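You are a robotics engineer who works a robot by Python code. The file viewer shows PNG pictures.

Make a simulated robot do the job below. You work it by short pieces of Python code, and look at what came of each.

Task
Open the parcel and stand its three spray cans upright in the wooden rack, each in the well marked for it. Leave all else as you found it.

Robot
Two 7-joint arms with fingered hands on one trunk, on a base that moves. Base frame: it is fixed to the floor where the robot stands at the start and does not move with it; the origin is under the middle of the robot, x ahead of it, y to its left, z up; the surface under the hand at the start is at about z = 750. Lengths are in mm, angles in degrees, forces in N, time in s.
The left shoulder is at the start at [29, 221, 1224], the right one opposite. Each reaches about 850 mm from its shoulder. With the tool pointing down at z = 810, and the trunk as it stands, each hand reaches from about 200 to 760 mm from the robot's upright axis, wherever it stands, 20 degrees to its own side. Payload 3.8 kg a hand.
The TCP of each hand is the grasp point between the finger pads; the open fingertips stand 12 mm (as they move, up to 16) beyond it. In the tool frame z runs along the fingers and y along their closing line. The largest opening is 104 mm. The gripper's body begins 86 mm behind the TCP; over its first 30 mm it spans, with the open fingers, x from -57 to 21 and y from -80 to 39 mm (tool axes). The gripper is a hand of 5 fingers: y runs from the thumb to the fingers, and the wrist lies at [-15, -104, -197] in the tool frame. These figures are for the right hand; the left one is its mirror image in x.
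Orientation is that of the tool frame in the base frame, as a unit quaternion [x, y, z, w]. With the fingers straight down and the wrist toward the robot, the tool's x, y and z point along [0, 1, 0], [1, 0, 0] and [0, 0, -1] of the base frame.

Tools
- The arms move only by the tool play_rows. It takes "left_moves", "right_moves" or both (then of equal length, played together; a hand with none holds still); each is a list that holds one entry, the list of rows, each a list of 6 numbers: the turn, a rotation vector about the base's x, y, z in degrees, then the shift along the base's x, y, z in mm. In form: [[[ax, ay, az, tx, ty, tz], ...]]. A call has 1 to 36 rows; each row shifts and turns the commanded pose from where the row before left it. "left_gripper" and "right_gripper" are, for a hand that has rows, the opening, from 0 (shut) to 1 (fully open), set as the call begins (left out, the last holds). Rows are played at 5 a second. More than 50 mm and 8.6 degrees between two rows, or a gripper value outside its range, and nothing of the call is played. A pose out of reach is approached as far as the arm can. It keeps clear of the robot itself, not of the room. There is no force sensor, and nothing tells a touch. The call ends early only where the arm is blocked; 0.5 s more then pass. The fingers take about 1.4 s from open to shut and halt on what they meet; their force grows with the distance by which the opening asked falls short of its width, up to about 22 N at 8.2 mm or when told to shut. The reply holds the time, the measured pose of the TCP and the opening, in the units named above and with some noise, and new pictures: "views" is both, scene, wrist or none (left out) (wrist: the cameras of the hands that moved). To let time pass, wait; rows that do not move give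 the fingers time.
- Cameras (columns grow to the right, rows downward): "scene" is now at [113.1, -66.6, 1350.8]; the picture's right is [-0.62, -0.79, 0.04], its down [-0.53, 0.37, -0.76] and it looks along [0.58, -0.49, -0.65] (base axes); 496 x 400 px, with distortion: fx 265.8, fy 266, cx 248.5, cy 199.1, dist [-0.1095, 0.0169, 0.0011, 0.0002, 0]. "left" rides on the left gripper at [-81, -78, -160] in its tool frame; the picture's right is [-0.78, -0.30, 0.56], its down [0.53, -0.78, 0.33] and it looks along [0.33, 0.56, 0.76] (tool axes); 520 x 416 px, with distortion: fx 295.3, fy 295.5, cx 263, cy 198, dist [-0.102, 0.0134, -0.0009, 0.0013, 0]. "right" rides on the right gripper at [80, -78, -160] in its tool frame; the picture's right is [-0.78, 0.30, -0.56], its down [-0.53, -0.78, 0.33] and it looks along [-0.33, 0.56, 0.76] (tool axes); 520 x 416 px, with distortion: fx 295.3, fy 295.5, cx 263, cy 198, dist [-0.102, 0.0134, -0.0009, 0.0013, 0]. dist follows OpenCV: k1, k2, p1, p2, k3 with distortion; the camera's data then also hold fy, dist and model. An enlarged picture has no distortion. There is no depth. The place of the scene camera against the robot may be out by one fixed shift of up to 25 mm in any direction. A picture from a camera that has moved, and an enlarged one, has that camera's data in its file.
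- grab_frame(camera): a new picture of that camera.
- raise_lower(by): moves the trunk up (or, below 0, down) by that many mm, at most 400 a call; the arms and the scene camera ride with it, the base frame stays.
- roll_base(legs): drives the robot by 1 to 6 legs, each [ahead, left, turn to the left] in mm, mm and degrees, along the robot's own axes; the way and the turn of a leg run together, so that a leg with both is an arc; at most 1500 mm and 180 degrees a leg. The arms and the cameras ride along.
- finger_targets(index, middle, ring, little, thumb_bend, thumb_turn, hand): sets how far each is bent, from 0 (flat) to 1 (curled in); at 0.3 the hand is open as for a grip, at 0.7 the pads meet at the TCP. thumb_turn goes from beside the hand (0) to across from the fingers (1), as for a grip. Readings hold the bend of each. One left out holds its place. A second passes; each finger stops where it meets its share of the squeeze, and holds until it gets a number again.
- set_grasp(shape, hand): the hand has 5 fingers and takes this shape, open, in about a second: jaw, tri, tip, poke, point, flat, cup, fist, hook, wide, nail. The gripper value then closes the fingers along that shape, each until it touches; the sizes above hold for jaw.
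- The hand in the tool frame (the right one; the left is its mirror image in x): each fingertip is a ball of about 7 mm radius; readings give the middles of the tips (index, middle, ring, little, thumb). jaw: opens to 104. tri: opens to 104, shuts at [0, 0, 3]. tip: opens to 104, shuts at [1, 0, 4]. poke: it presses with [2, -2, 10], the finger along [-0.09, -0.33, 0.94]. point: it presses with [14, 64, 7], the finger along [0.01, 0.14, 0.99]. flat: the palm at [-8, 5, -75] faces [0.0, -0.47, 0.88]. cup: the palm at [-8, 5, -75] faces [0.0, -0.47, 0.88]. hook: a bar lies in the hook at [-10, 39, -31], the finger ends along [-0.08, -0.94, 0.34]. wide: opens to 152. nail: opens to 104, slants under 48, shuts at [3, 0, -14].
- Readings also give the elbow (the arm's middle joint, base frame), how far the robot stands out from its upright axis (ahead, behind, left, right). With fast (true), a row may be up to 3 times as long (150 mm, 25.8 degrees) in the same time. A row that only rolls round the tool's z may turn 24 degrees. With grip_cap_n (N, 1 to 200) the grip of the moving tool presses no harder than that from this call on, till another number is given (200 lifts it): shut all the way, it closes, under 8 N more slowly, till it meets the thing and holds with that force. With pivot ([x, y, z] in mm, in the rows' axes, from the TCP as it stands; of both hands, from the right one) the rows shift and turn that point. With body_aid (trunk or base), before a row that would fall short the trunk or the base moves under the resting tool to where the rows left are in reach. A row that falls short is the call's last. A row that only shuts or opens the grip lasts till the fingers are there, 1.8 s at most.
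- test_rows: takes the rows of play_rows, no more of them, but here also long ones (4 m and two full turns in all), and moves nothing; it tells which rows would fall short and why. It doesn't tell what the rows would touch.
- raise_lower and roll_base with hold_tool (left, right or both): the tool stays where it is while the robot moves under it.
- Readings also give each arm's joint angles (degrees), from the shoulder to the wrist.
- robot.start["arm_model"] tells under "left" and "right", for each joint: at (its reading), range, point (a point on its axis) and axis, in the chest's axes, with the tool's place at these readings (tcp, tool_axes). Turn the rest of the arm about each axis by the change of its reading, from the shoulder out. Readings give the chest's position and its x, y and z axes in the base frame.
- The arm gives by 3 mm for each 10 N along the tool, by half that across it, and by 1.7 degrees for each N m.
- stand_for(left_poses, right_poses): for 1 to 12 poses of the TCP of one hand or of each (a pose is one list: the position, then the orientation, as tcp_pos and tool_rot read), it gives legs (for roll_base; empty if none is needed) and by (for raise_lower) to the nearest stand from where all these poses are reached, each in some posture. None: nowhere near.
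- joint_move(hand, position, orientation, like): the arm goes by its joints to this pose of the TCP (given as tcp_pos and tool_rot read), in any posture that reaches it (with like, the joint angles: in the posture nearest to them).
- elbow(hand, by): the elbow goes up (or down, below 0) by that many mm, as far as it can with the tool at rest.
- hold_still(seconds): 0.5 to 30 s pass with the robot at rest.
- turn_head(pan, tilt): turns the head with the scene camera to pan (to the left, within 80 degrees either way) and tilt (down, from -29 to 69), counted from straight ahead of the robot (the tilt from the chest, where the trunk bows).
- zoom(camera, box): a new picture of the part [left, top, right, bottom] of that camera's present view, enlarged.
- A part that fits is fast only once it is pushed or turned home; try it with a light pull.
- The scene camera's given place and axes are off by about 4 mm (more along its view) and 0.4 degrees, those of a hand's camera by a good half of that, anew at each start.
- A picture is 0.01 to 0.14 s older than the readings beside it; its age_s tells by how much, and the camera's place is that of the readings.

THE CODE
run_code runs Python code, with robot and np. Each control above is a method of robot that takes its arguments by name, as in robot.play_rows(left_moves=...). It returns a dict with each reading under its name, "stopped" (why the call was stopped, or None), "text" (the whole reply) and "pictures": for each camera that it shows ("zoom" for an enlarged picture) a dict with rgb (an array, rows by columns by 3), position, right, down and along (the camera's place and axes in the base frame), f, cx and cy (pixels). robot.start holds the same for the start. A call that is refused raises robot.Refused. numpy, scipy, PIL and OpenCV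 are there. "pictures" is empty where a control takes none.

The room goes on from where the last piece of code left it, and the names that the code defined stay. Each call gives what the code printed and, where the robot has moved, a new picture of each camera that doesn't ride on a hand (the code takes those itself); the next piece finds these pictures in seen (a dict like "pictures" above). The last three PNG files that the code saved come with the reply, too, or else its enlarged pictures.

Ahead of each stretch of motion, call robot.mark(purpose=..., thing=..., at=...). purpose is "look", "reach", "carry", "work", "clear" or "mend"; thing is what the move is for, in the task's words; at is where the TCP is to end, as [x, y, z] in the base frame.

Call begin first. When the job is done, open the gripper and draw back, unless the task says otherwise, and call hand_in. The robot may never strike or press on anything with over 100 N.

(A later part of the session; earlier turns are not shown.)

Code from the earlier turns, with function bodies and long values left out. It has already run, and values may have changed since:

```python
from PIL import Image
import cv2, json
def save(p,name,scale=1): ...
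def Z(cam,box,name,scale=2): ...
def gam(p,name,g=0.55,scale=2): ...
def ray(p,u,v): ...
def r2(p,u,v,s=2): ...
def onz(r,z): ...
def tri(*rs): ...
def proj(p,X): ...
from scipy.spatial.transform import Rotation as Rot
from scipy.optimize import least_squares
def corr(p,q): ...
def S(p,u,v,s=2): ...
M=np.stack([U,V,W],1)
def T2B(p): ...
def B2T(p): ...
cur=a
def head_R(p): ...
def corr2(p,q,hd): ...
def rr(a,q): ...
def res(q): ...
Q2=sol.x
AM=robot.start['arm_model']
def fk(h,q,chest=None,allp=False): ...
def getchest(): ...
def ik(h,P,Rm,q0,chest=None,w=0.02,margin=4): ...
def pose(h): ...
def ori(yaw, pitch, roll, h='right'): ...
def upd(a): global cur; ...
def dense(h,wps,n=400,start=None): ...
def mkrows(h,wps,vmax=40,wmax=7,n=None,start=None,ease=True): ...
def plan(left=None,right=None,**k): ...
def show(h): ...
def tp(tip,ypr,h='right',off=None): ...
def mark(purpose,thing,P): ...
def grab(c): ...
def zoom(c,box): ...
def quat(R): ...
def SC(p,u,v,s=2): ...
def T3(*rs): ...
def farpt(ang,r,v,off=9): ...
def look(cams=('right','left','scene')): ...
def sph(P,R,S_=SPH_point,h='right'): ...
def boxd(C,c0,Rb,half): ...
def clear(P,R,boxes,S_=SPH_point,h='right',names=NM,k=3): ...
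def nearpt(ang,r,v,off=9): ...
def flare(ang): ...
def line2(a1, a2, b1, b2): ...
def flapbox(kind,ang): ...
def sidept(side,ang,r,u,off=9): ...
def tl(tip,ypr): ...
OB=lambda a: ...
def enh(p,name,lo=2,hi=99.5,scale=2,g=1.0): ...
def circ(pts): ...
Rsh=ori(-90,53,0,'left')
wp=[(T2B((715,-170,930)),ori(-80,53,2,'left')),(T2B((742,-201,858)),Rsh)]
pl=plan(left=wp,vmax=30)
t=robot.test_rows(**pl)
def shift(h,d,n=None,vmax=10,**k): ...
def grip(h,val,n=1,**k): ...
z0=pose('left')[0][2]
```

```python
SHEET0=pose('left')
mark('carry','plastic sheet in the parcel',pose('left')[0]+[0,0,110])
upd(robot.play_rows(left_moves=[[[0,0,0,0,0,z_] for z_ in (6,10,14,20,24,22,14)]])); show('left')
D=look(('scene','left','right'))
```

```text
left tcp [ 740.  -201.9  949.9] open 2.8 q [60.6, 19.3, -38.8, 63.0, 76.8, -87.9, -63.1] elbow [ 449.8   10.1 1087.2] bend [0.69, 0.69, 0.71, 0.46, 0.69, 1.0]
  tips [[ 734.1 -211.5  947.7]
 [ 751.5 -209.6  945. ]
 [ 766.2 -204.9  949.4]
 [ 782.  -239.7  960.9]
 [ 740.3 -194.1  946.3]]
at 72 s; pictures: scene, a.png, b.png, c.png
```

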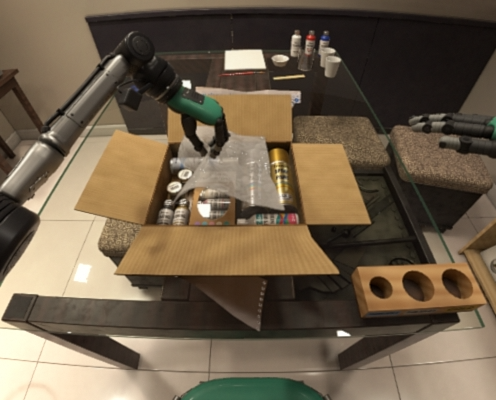

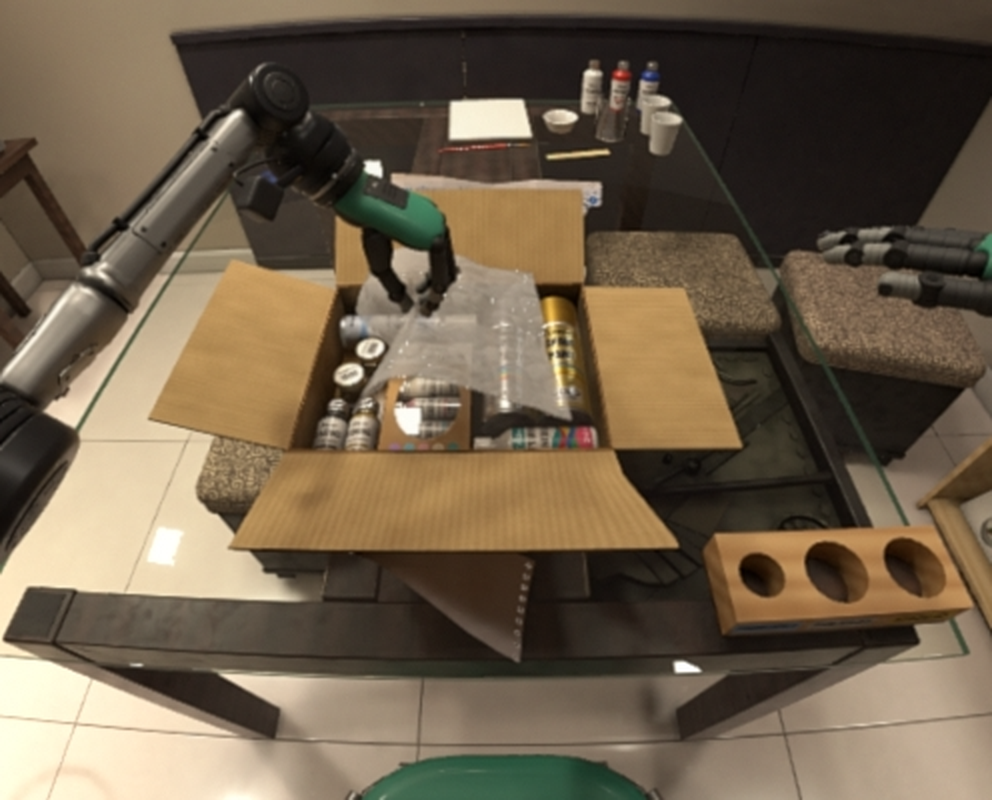

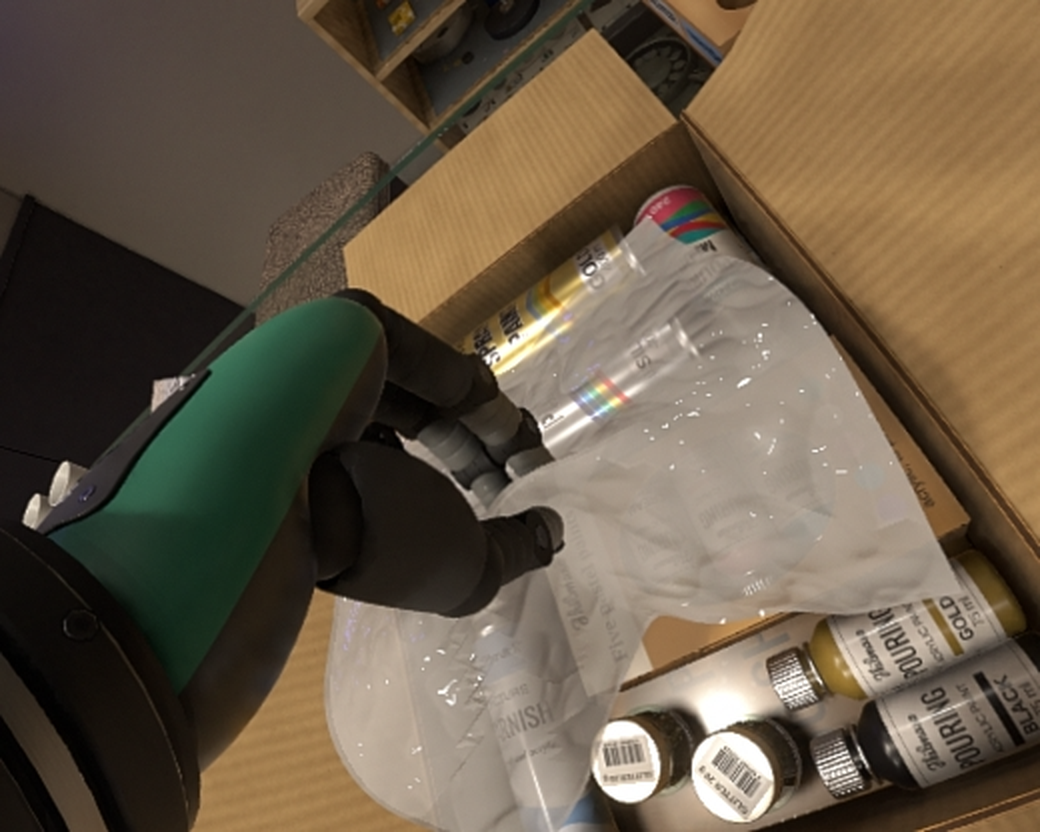

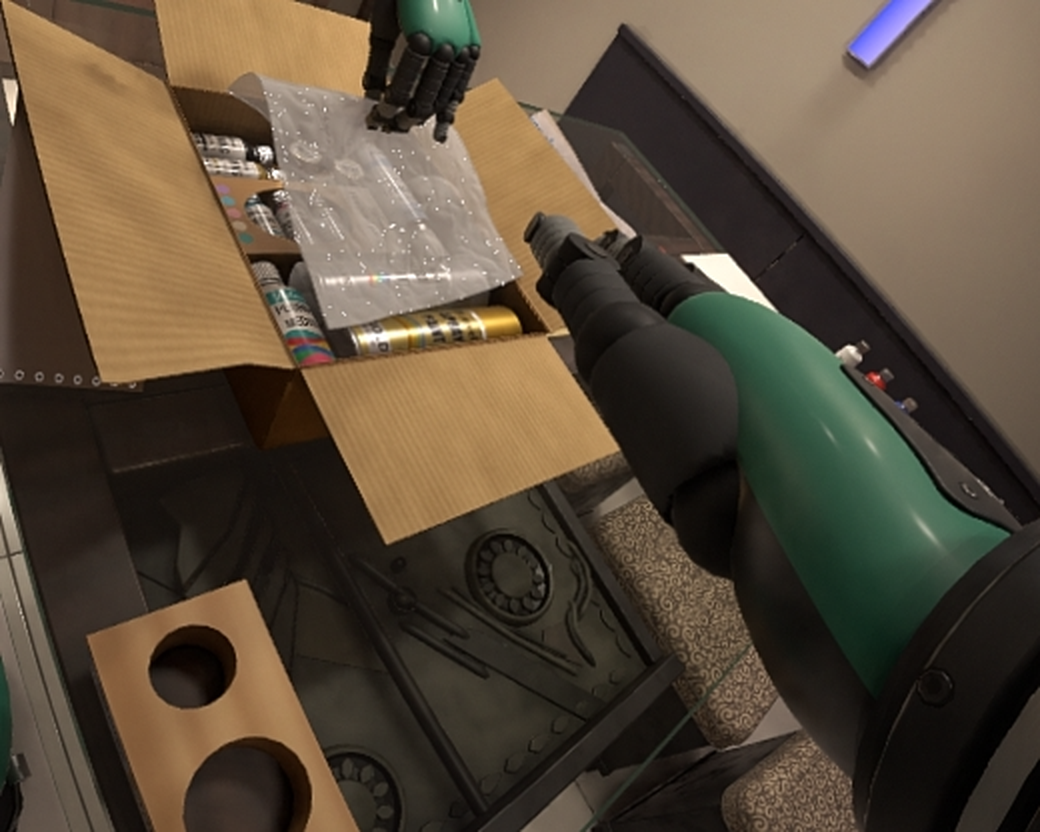

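```python
wp=[(T2B((735,-170,1020)),ori(-85,52,0,'left')),(T2B((715,-30,1060)),ori(-70,50,0,'left')),(T2B((690,130,1050)),ori(-55,48,0,'left'))]
pl=plan(left=wp,vmax=35); t=robot.test_rows(**pl); print(t['text'])
if 'every row' in t['text']:
    mark('carry','plastic sheet in the parcel',wp[-1][0])
    upd(robot.play_rows(**pl)); show('left')
    D=look(('scene','left','right'))
    n1=zoom('scene',[205,138,315,232]); n2=zoom('scene',[155,138,255,232]); n3=zoom('right',[105,80,280,200]); n4=zoom('right',[85,45,225,150])
```

```text
every row is in reach
left fingertips at the last pose, as now bent (base frame): [[692.0, -116.0, 1048.0], [708.0, -110.0, 1046.0], [722.0, -101.0, 1049.0], [747.0, -131.0, 1064.0], [693.0, -98.0, 1046.0]]
left tcp [ 690.   131.5 1049.1] open 3.0 q [45.9, 56.7, -10.8, 74.0, 90.6, -91.6, -54.8] elbow [ 334.3  171.5 1121.7] bend [0.69, 0.69, 0.71, 0.46, 0.69, 1.0]
  tips [[ 690.7  120.  1047.8]
 [ 704.1  131.2 1044.9]
 [ 713.4  143.7 1048.8]
 [ 747.8  123.8 1065. ]
 [ 686.1  137.8 1044.8]]
at 79 s; pictures: scene, a.png, b.png, c.png
```

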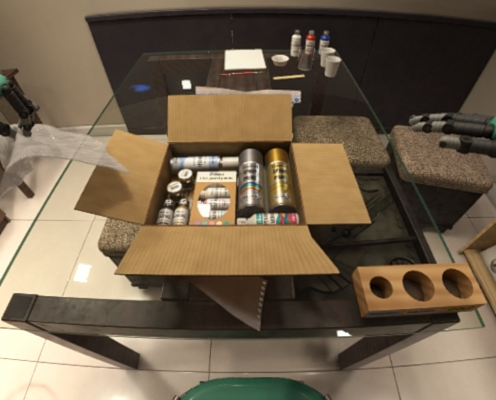

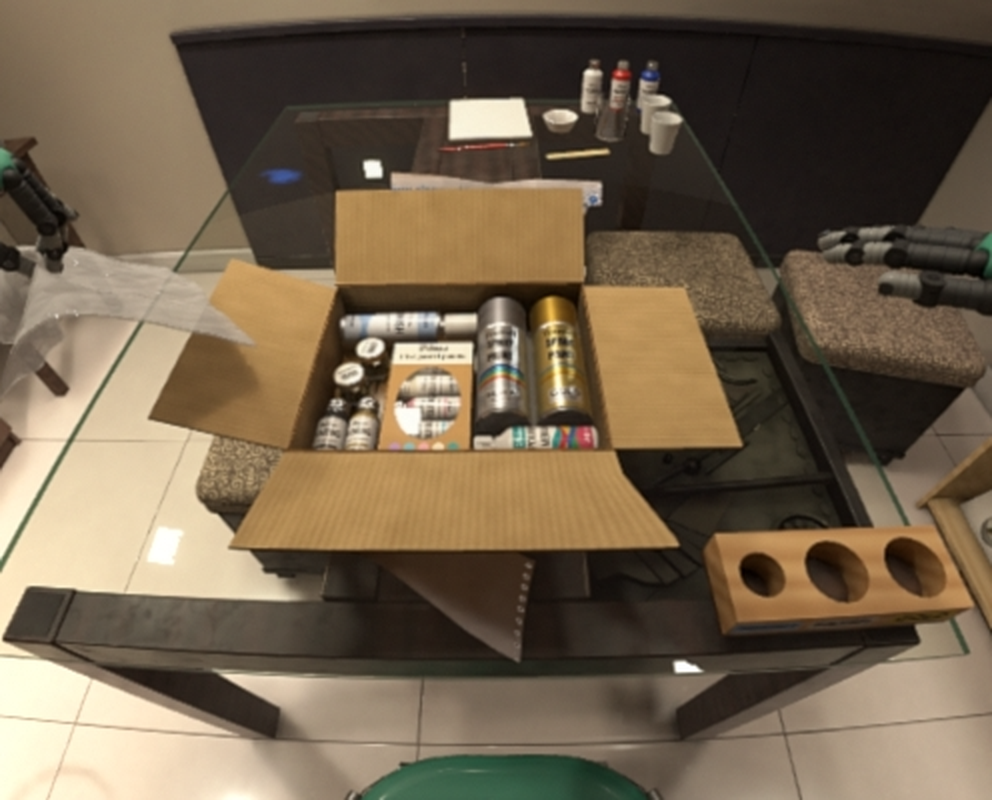

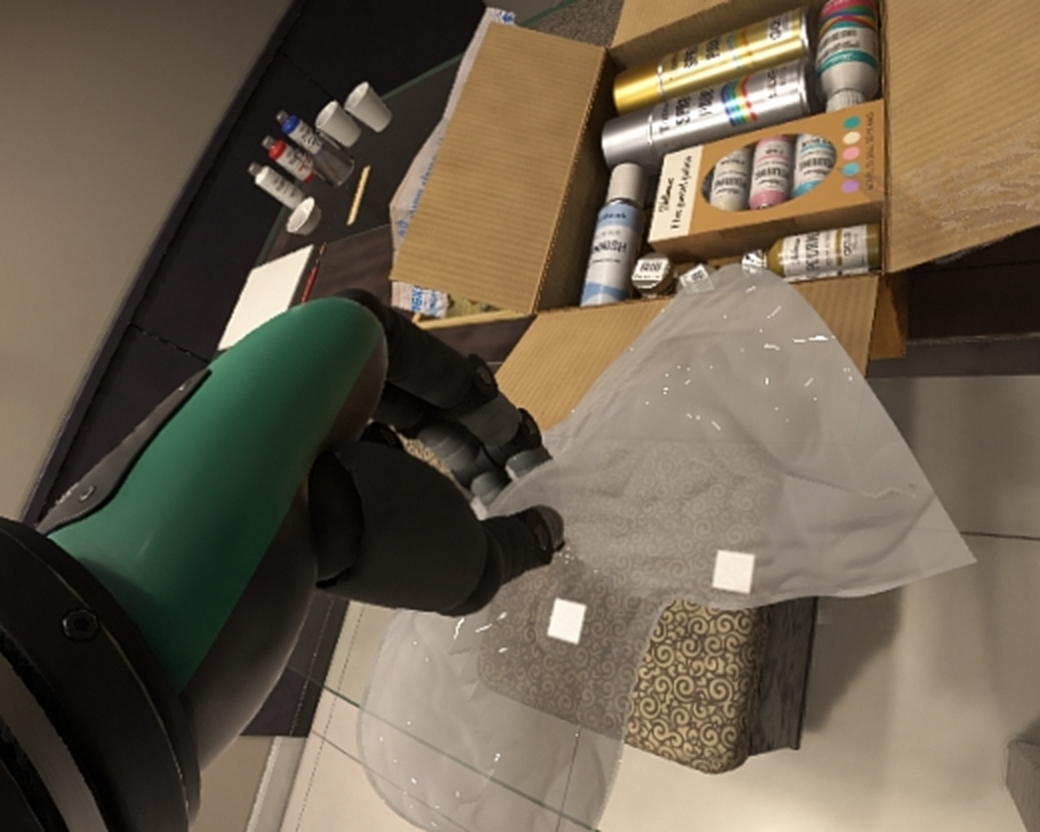

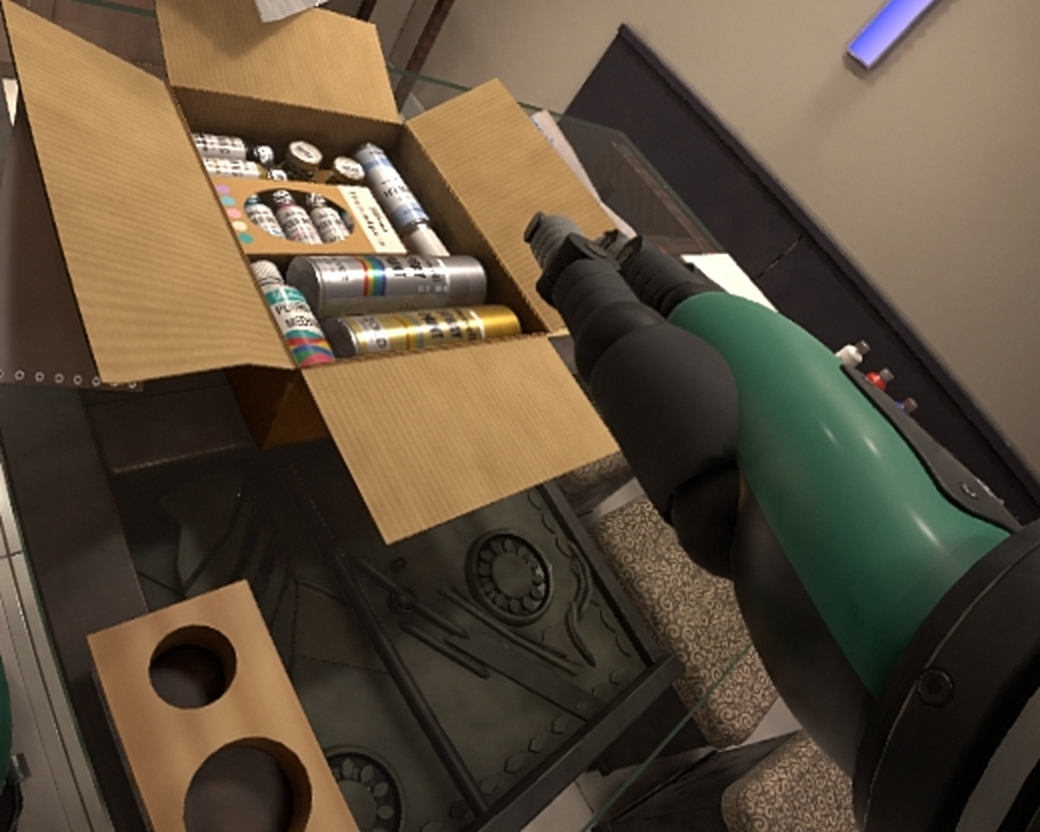

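```python
gam(n1,'a.png',0.65); gam(n2,'b.png',0.65); gam(n3,'c.png',0.65)
```

```text
at 79 s; pictures: a.png, b.png, c.png
```

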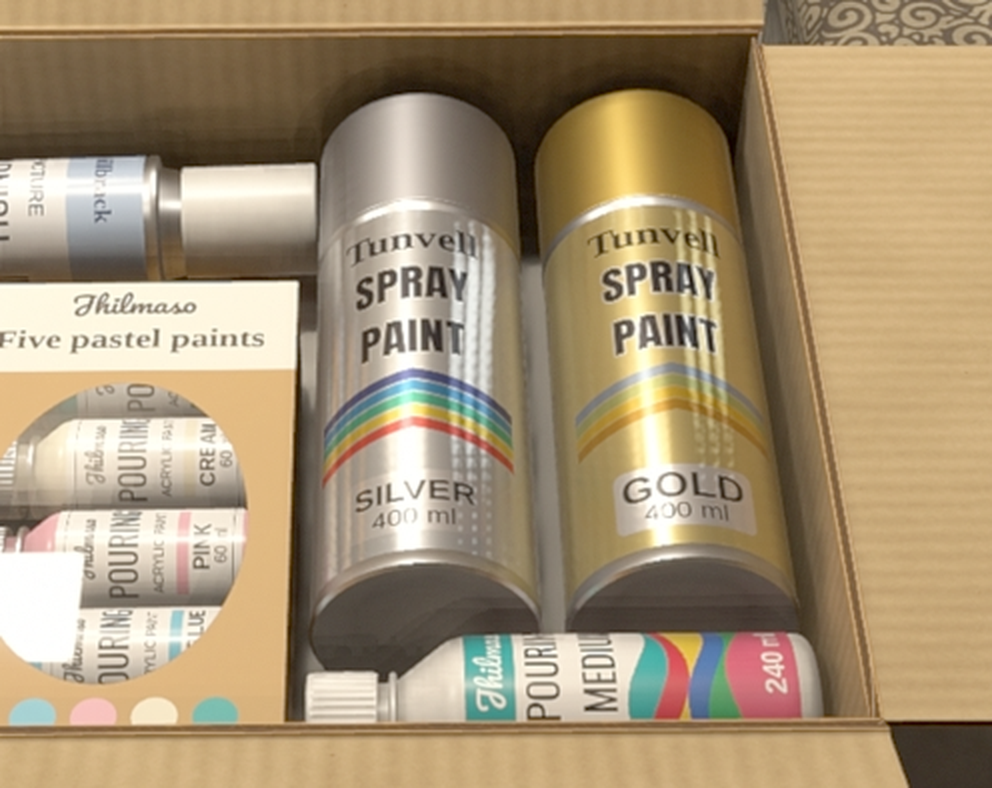

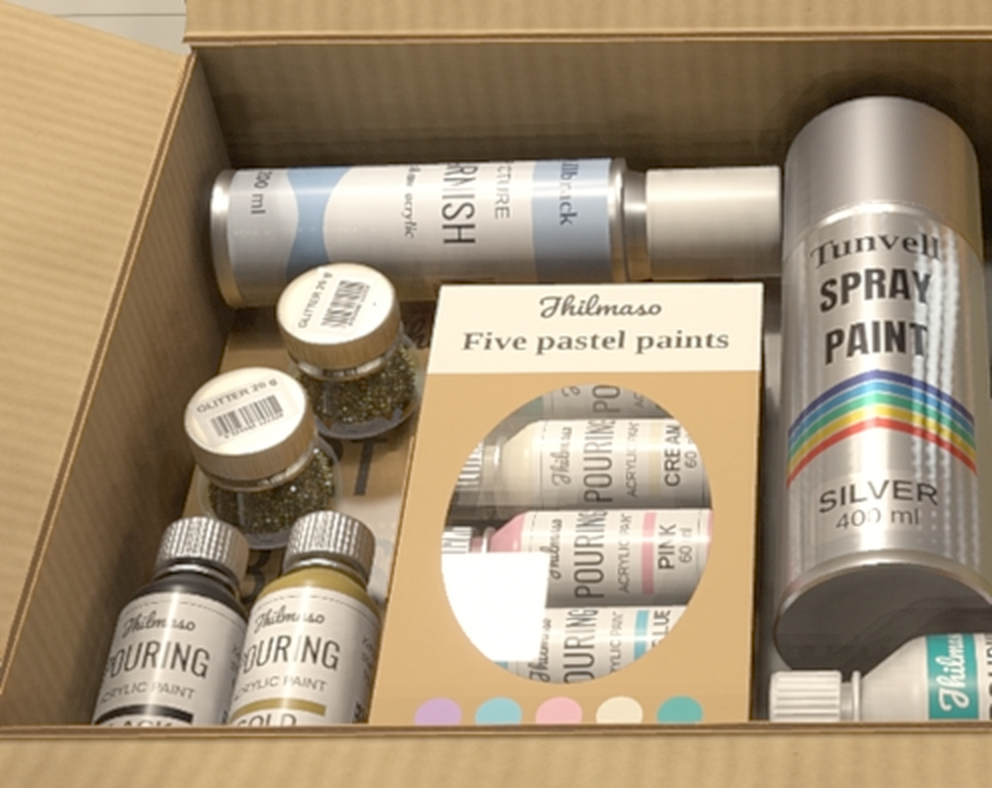

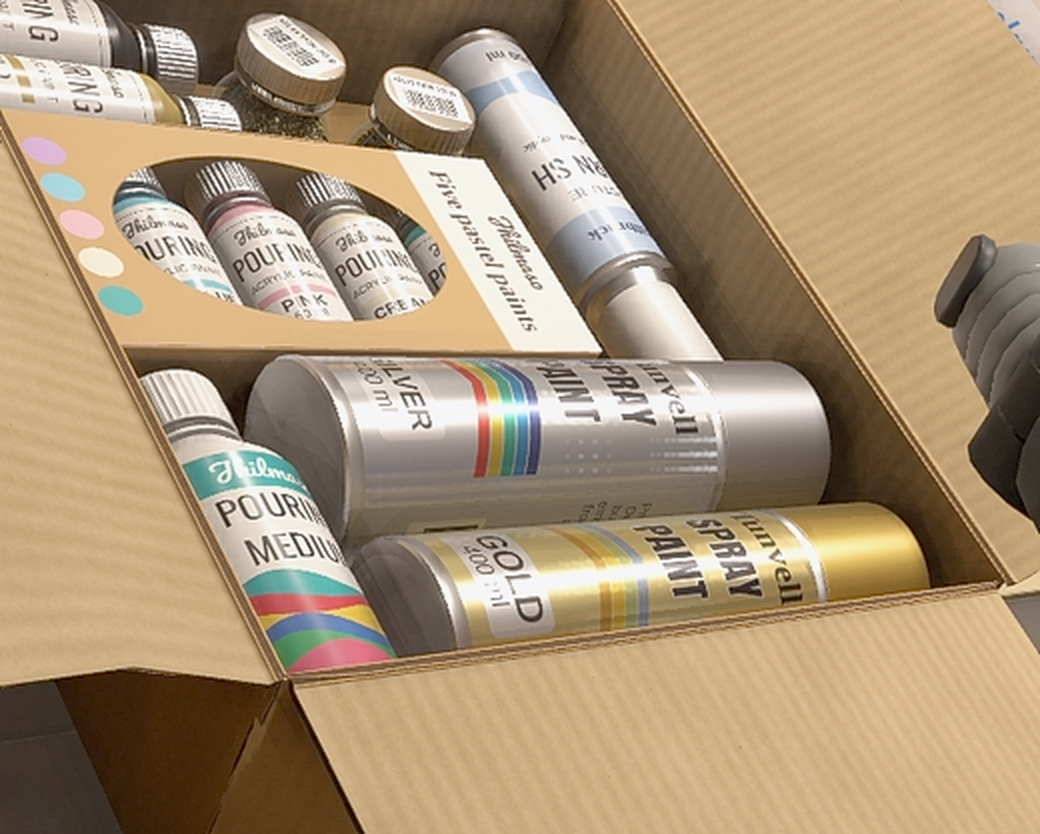

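```python
n5=zoom('left',[280,0,450,160]); gam(n5,'a.png',0.7)
def fitcyl(sil,x0,ax,r0,fixr=None):
    # sil: rays tangent to the cylinder. ax 0: along u, 1: along v. params: the other two coordinates at s=ref, two slopes, radius
    def geo(p):
        if ax==0: return np.array([x0[0],p[0],p[1]]),np.array([1,p[2],p[3]])
        return np.array([p[0],x0[1],p[1]]),np.array([p[2],1,p[3]])
    def f(p):
        c,d=geo(p); out=[]
        for o,e in sil:
            o=B2T(o);e=B2T(e); n=np.cross(d,e); n/=np.linalg.norm(n); out.append(abs((o-c)@n)-p[4])
        return out+[p[2]*10,p[3]*60]+([(p[4]-fixr)*5] if fixr else [])
    s=least_squares(f,[x0[1-ax],x0[2],0,0,r0]); c,d=geo(s.x)
    return c,np.degrees(s.x[2:4]),round(2*s.x[4],1),np.round(s.fun[:len(sil)],1)
silS=[SC(n1,*c) for c in [(319,175),(317,300),(313,450),(309,610),(516,175),(522,280),(531,440),(541,620)]]+[r2(n3,*c) for c in [(330,355),(520,357),(770,362)]]
print('silver',fitcyl(silS,(780,-292,820),0,31))
silG=[SC(n1,*c) for c in [(535,175),(545,290),(556,450),(567,610),(733,165),(752,290),(775,440),(797,590)]]+[r2(n3,*c) for c in [(420,535),(650,518),(865,503)]]
print('gold',fitcyl(silG,(780,-360,820),0,31))
silV=[SC(n2,*c) for c in [(240,169),(420,163),(600,158),(240,307),(420,290)]]+[r2(n3,*c) for c in [(530,62),(600,160),(660,245),(490,165),(530,220),(568,280)]]
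print('varnish',fitcyl(silV,(850,-140,808),1,21))
```

```text
silver (array([ 780. , -289.7,  818.5]), array([ 0.3, -0.3]), np.float64(64.7), array([ 0.4, -0.1, -0.1, -0.2,  0.1,  0.1, -0. , -0.2,  0. ,  0.2, -0.3]))
gold (array([ 780. , -361.5,  817.8]), array([ 0.3, -0.2]), np.float64(64.4), array([ 0.5, -0.2, -0.2, -0.2,  0.2,  0.1,  0. , -0.3,  0.1,  0.1, -0.2]))
varnish (array([ 781.3, -140. ,  876.6]), array([-4.7,  0.4]), np.float64(34.2), array([ 2.3,  1.2, -0.2,  2.7,  0.8, -0.6, -1.1, -1.6, -1.4, -1.7, -0.5]))
at 81 s; pictures: a.png
```

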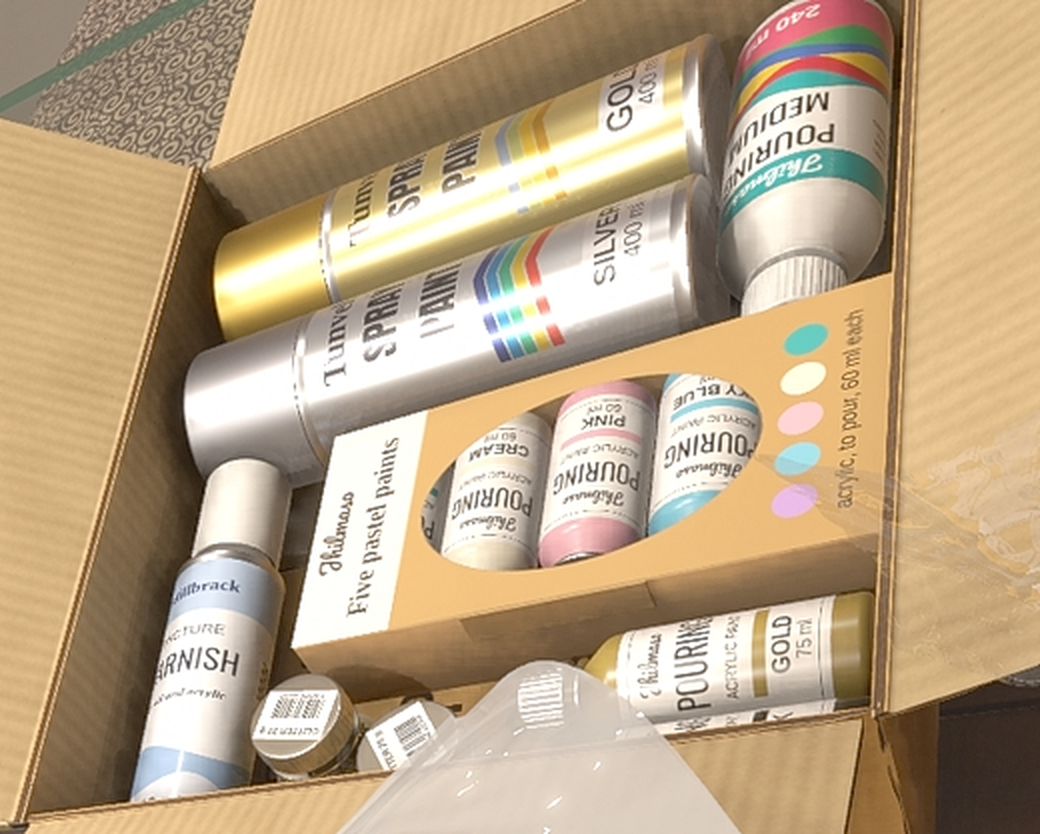

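```python
silV=[SC(n2,*c) for c in [(240,169),(420,163),(600,158),(240,307)]]+[r2(n3,*c) for c in [(530,62),(600,160),(660,245),(490,165),(530,220),(568,280)]]+[r2(n5,*c) for c in [(177,578),(155,685),(133,790),(284,580),(272,670)]]
def fitcyl2(sil,x0,ax,r0):
    def geo(p):
        if ax==0: return np.array([x0[0],p[0],p[1]]),np.array([1,p[2],p[3]])
        return np.array([p[0],x0[1],p[1]]),np.array([p[2],1,p[3]])
    p0=[x0[1-ax],x0[2],0,0,r0]
    def sd(p):
        c,d=geo(p); out=[]
        for o,e in sil:
            o=B2T(o);e=B2T(e); n=np.cross(d,e); n/=np.linalg.norm(n); out.append((o-c)@n)
        return np.array(out)
    sg=np.sign(sd(p0)); print(sd(p0))
    s=least_squares(lambda p:np.r_[sd(p)*sg-p[4],p[2]*5,p[3]*60],p0); c,d=geo(s.x)
    return c,np.degrees(s.x[2:4]),round(2*s.x[4],1),np.round(s.fun[:len(sil)],1)
print('varnish',fitcyl2(silV,(845,-140,808),1,22))
print('cap',fitcyl2([SC(n2,*c) for c in [(660,170),(770,167),(660,277),(770,276)]]+[r2(n5,*c) for c in [(205,485),(193,545),(291,490),(280,555)]],(845,-230,808),1,17))
print('silver3',fitcyl2(silS+[r2(n5,*c) for c in [(220,345),(450,265),(680,178)]],(780,-290,818),0,32))
print('gold3',fitcyl2(silG+[r2(n5,*c) for c in [(240,226),(470,133),(690,42)]],(780,-361,818),0,32))
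print('silver top end',B2T(onz(SC(n1,418,93),850.5)),'bottom',B2T(onz(SC(n1,424,563),851)),'seam',B2T(onz(SC(n1,418,202),851)))
print('gold top end',B2T(onz(SC(n1,632,89),850)),'bottom',B2T(onz(SC(n1,682,557),850)))
print('varn ends',B2T(onz(SC(n2,213,205),828)),B2T(onz(SC(n2,625,200),830)),B2T(onz(SC(n2,650,205),826)),B2T(onz(SC(n2,780,205),826)))
print('jar2',T3(SC(n2,336,305),r2(n3,428,98),r2(n5,297,715)),'jar1',T3(SC(n2,246,411),r2(n3,294,47)))
print('pastel FL',T3(SC(n2,440,285),r2(n3,484,160),r2(n5,293,648)),'FR',T3(SC(n2,762,283),r2(n3,600,353),r2(n5,335,436)))
```

```text
[-27.9 -29.4 -30.5  17.4 -30.  -32.2 -33.7   6.9   4.9   4.7 -33.5 -31.8
 -30.5   9.5  12.3]
varnish (array([ 846.5, -140. ,  821.5]), array([-3. , -0.8]), np.float64(40.1), array([-0.7, -1.9, -3.4,  5.1,  0.6,  0.1, -0.5, -3. , -3.5, -2.1,  0.9,
        1.9,  3. ,  1.5,  2. ]))
[-26.5 -27.2   8.6   8.5 -31.3 -30.3   4.4   5.7]
cap (array([ 863.9, -230. ,  803. ]), array([-1.7,  0. ]), np.float64(36.7), array([-0.3, -0.3, -0.6,  0.1,  0.4,  0.1, -0. ,  0.5]))
[ 33.5  32.7  32.4  32.  -31.8 -32.  -32.2 -32.5  32.9  33.2  32.7 -33.7
 -32.5 -33.7]
silver3 (array([ 780. , -289.8,  819.1]), array([ 0.2, -0. ]), np.float64(64.6), array([ 0.6,  0.1, -0. , -0.2, -0.1, -0.1, -0.1, -0.1, -0.1,  0. , -0.7,
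        0.9, -0.6,  0.4]))
[ 32.8  31.7  31.3  31.  -32.4 -32.6 -32.9 -32.9  31.6  31.8  31.7 -33.9
 -32.7 -32.4]
gold3 (array([ 780. , -361.6,  818.3]), array([0.2, 0.3]), np.float64(64.4), array([ 0.9,  0.1, -0.1, -0.3, -0.2, -0.2,  0. , -0.1,  0.1, -0.1, -0.8,
        1. , -0. , -0.2]))
silver top end [ 871.4 -289.5  850.5] bottom [ 677.7 -290.1  851. ] seam [ 819.1 -289.2  851. ]
gold top end [ 873.2 -358.3  850. ] bottom [ 680.  -358.6  850. ]
varn ends [847. -72. 828.] [ 845.6 -206.3  830. ] [ 847.6 -213.9  826. ] [ 847.1 -256.3  826. ]
jar2 (array([ 799.2, -120.7,  831.8]), [2.0, 0.8, 1.2]) jar1 (array([ 754.5, -100. ,  830.5]), [0.8, 0.8])
pastel FL (array([ 808.1, -152.1,  830.8]), [1.7, 1.3, 0.6]) FR (array([ 808.3, -252.4,  830.3]), [1.5, 0.3, 1.3])
at 81 s; pictures: none, as the robot has not moved
```

```python
def tang_u(ray_,z,r,sg):
    o=B2T(ray_[0]);e=B2T(ray_[1]); n=np.array([-e[2],e[0]]); n/=np.linalg.norm(n)
    # n.( (u,z)-(o_u,o_z) ) = -sg*r
    u=o[0]+(-sg*r-n[1]*(z-o[2]))/n[0]; t=(z-o[2])/e[2]; return round(u,1),round(o[1]+t*e[1])
print([tang_u(SC(n2,*c),808.5,22.5,1) for c in [(240,169),(420,163),(600,158)]],tang_u(SC(n2,240,307),808.5,22.5,-1))
print([tang_u(r2(n3,*c),808.5,22.5,1) for c in [(530,62),(600,160),(660,245)]],[tang_u(r2(n3,*c),808.5,22.5,-1) for c in [(490,165),(530,220),(568,280)]])
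print([tang_u(r2(n5,*c),808.5,22.5,1) for c in [(177,578),(155,685),(133,790)]],[tang_u(r2(n5,*c),808.5,22.5,-1) for c in [(284,580),(272,670)]])
print('far wall inner top',T3(SC(n2,195,47),r2(n3,607,0)) ,B2T(onz(r2(n5,195,170),864)),B2T(onz(r2(n5,25,820),864)),B2T(onz(SC(n2,500,43),864)))
def drawcyl(p,name,cyls,scene=False,g=0.7,scale=2):
    pp=corr2(p,Q2,cur['robot x, y, heading'][2]) if scene else p
    im=cv2.resize((255*(p['rgb']/255.)**g).astype(np.uint8),None,fx=scale,fy=scale,interpolation=cv2.INTER_CUBIC)
    for a,b,r_ in cyls:
        a=T2B(a);b=T2B(b); d=(b-a)/np.linalg.norm(b-a); e1=np.cross(d,[0.3,0.5,0.8]); e1/=np.linalg.norm(e1); e2=np.cross(d,e1)
        t=np.linspace(0,2*np.pi,60)[:,None]; ring=r_*(np.cos(t)*e1+np.sin(t)*e2)
        A=(proj(pp,a+ring)+.5)*scale-.5;B=(proj(pp,b+ring)+.5)*scale-.5
        cv2.polylines(im,[np.round(A*8).astype(np.int32),np.round(B*8).astype(np.int32),cv2.convexHull(np.round(np.r_[A,B]*8).astype(np.int32))],True,(0,255,0),1,cv2.LINE_AA,3)
    Image.fromarray(im).save(name)
cy=[((854,-74,808.5),(858,-206,808.5),22.5),((858,-214,808.5),(859,-256,808.5),18),((678,-290,818.7),(872,-289.5,818.7),32.5),((679,-362,818.7),(873,-361.3,818.7),32.5)]
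drawcyl(n2,'a.png',cy,True); drawcyl(n3,'b.png',cy); drawcyl(n5,'c.png',cy)
```

```text
[(np.float64(852.6), -69), (np.float64(854.9), -131), (np.float64(856.7), -192)] (np.float64(851.7), -81)
[(np.float64(856.2), -52), (np.float64(859.6), -114), (np.float64(862.1), -166)] [(np.float64(867.2), -126), (np.float64(870.2), -157), (np.float64(870.5), -191)]
[(np.float64(858.6), -222), (np.float64(856.5), -167), (np.float64(854.8), -116)] [(np.float64(860.3), -207), (np.float64(856.9), -163)]
far wall inner top (array([907.8, -58.9, 847.4]), [2.4, 2.4]) [ 888.6 -403.9  864. ] [885.6 -70.1 864. ] [ 883.3 -166.5  864. ]
at 81 s; pictures: a.png, b.png, c.png
```

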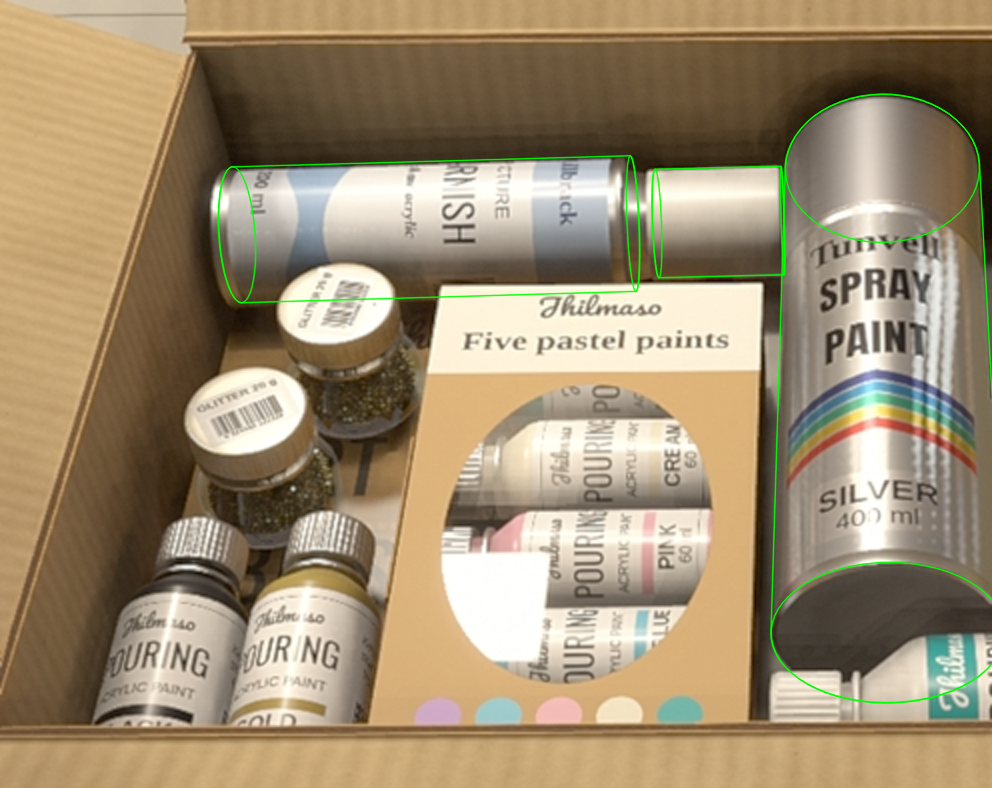

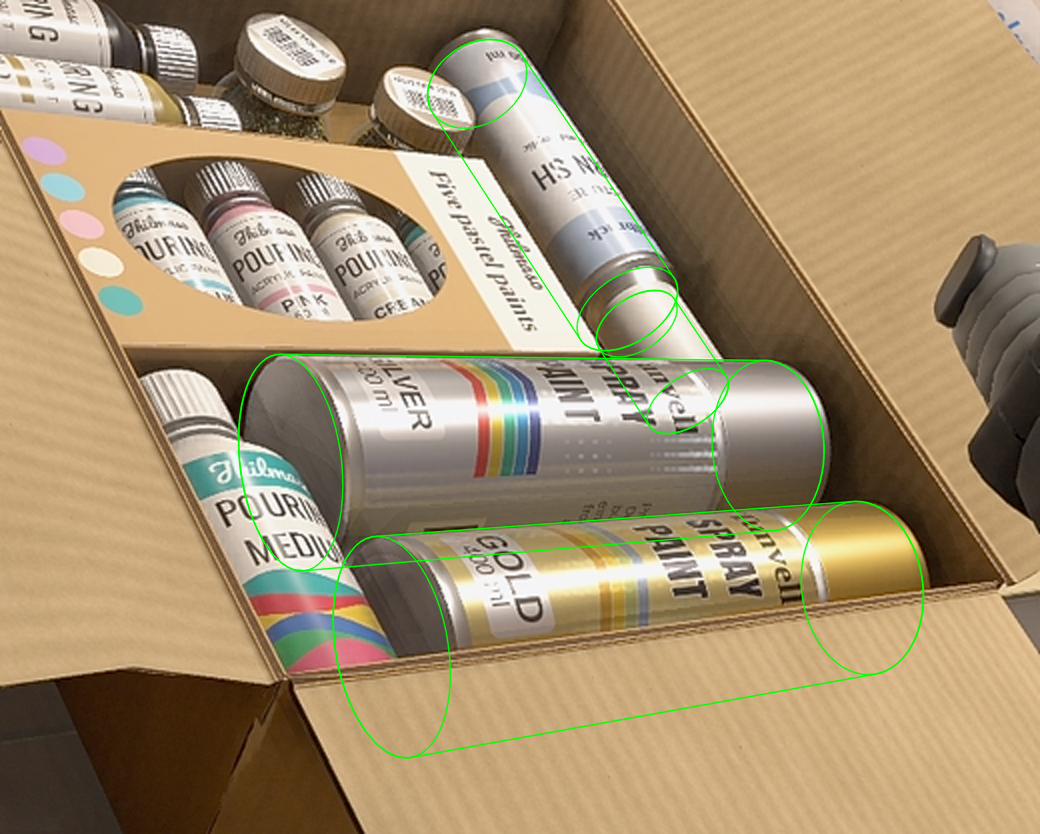

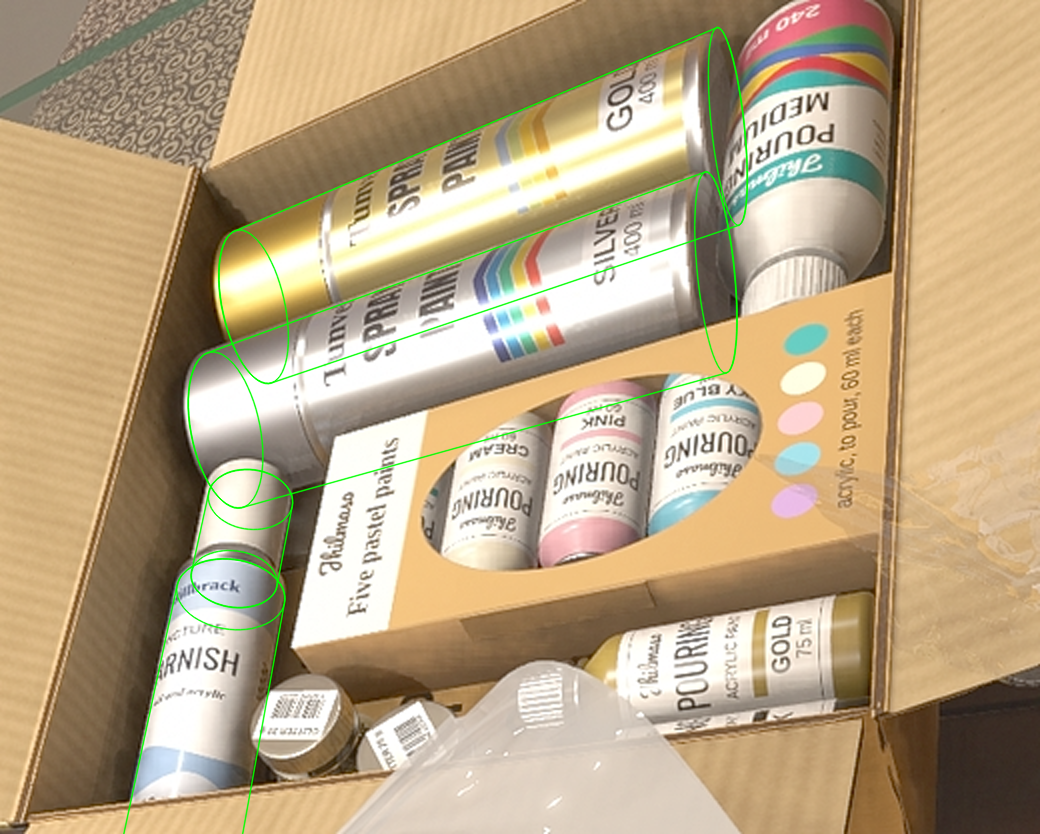

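```python
def Rcan(tilt=0,skew=0):
    # big cans: tool x toward the cap (+u), fingers on the right; tilt>0 puts the fingers lower than the thumb
    R0=np.stack([[1,0,0],[0,-1,0],[0,0,-1]],1).astype(float)
    return M@Rot.from_euler('x',tilt,degrees=True).as_matrix()@Rot.from_euler('y',-skew,degrees=True).as_matrix()@R0
print(M.T@Rcan(10))
def pl7(P,R): return [float(x) for x in P]+quat(R)
gS=(T2B((785,-290,832)),Rcan(8)); gG=(T2B((785,-335,820)),Rcan(0))
for fy in [0,20,40]:
    pS=(T2B((506,-631,865)),ori(fy,0,90)); pG=(T2B((506,-721,865)),ori(fy,0,90))
    a=robot.stand_for(right_poses=[pl7(*w) for w in (gS,gG,pS,pG)]); print(fy,a['text'])
def chest_at(u0,v0,hd=0,dz=0):
    cp,cR=getchest(); b=np.array(cur['robot x, y, heading']); Rz=Rot.from_euler('z',hd,degrees=True).as_matrix()
    rel=cp-np.array([b[0],b[1],0]); return T2B((u0,v0,0))+Rz@rel+[0,0,dz],Rz@cR
def ikbest(h,P,R,chest=None,seeds=None,n=6):
    rg=np.array(AM[h]['range']); mid=rg.mean(1); half=(rg[:,1]-rg[:,0])/2; out=[]
    rng=np.random.default_rng(0)
    for s in (seeds or [])+[mid+half*rng.uniform(-.7,.7,7) for _ in range(n)]:
        def f(q):
            p,Rq=fk(h,q,chest); return np.r_[p-P,np.degrees(Rot.from_matrix(Rq@R.T).as_rotvec())*3,3*((q-mid)/half)**3]
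        r_=least_squares(f,np.clip(s,rg[:,0]+2.1,rg[:,1]-2.1),bounds=(rg[:,0]+2,rg[:,1]-2),max_nfev=40)
        e=np.linalg.norm(r_.fun[:6]); out.append((round(e,1),round(float(np.min(np.minimum(r_.x-rg[:,0],rg[:,1]-r_.x))),0),r_.x))
    out.sort(key=lambda t:(t[0]>1,-t[1] if t[0]<=1 else t[0])); return out
for u0,v0,hd,dz in [(235,-190,0,0),(235,-190,0,-80),(235,-120,-15,0),(220,-100,-20,-60)]:
    ch=chest_at(u0,v0,hd,dz); print((u0,v0,hd,dz))
    for n,w in [('gS',gS),('gG',gG),('pS',(T2B((506,-631,865)),ori(10,0,90))),('pG',(T2B((506,-721,865)),ori(10,0,90)))]:
        o=ikbest('right',*w,ch,n=4)[0]; print('  ',n,o,'elbow',B2T(fk('right',o[2],ch,True)[2][3]))
```

```text
[[ 1.   0.   0. ]
 [ 0.  -1.   0.2]
 [ 0.  -0.2 -1. ]]
0 legs: [[75.0, 75.0, 0.0]]
by: -200.0
20 legs: [[75.0, 75.0, 0.0]]
by: -200.0
40 legs: [[75.0, 75.0, 0.0]]
by: -200.0
(235, -190, 0, 0)
   gS (np.float64(0.0), 19.0, array([ 77.9,   9.3, -97.4,  56.4,  63.5, -95.6, 141. ])) elbow [ 543.4 -431.4 1141.1]
   gG (np.float64(0.1), 13.0, array([  70.9,   10.7,  -88.7,   54.9,   47.7, -102.1,  137. ])) elbow [ 532.4 -438.1 1111.7]
   pS (np.float64(0.0), 32.0, array([ -8.8,  86.3, -71.4,  91.4,  79.3,  83.3,  86.2])) elbow [ 261.6 -702.4 1177.6]
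   pG (np.float64(0.0), 30.0, array([-11.4,  83.3, -67. ,  72.4,  76.1,  85.2, 102.6])) elbow [ 257.7 -699.7 1163.3]
(235, -190, 0, -80)
   gS (np.float64(0.0), 18.0, array([  92.8,   12. , -107.4,   65.3,   79.3,  -97. ,  143.8])) elbow [ 554.1 -446.2 1131.1]
   gG (np.float64(0.1), 14.0, array([  90.8,   13.8, -108.5,   65.5,   72.8, -100.8,  142.9])) elbow [ 552.2 -455.2 1120.1]
   pS (np.float64(0.0), 31.0, array([  7. , 102.1, -87.3, 107.4,  81. ,  83.5,  85.8])) elbow [ 262.3 -704.5 1177.7]
   pG (np.float64(0.0), 29.0, array([  6.2,  99.8, -86.7,  89.4,  79.6,  86.3, 101.3])) elbow [ 263.5 -705.6 1165.7]
(235, -120, -15, 0)
   gS (np.float64(0.1), 15.0, array([ 73.3,  -7.5, -87.5,  35.8,  48.7, -91.8, 122.3])) elbow [ 480.5 -346.7 1126.1]
   gG (np.float64(0.1), 15.0, array([ 70.1,  -8. , -84.1,  31.5,  36.8, -92.5, 119.7])) elbow [ 475.5 -343.  1113.2]
   pS (np.float64(0.0), 51.0, array([  4.3,  76.1, -58.1,  74.8,  52.6,  63.7, 107.6])) elbow [ 148.  -614.6 1130.8]
   pG (np.float64(0.0), 43.0, array([ 17.6,  67. , -63.3,  46. ,  40.9,  72.2, 126.9])) elbow [ 181.4 -603.9 1093.7]
(220, -100, -20, -60)
   gS (np.float64(0.6), 5.0, array([ 79.6, -18.3, -85. ,  20.9,  49.1, -91. , 111.7])) elbow [ 455.6 -295.9 1101.7]
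   gG (np.float64(1.4), 4.0, array([ 77. , -18.8, -82. ,  16.6,  37.1, -89.8, 109.7])) elbow [ 452.8 -292.1 1091.6]
   pS (np.float64(0.0), 57.0, array([ 17.7,  80. , -61.2,  80.1,  46.7,  55.2, 115.4])) elbow [ 103.  -595.8 1094.6]
   pG (np.float64(0.0), 39.0, array([ 35. ,  70.7, -73.3,  51.9,  36.4,  65.8, 133. ])) elbow [ 145.4 -593.3 1064. ]
at 83 s; pictures: scene
```

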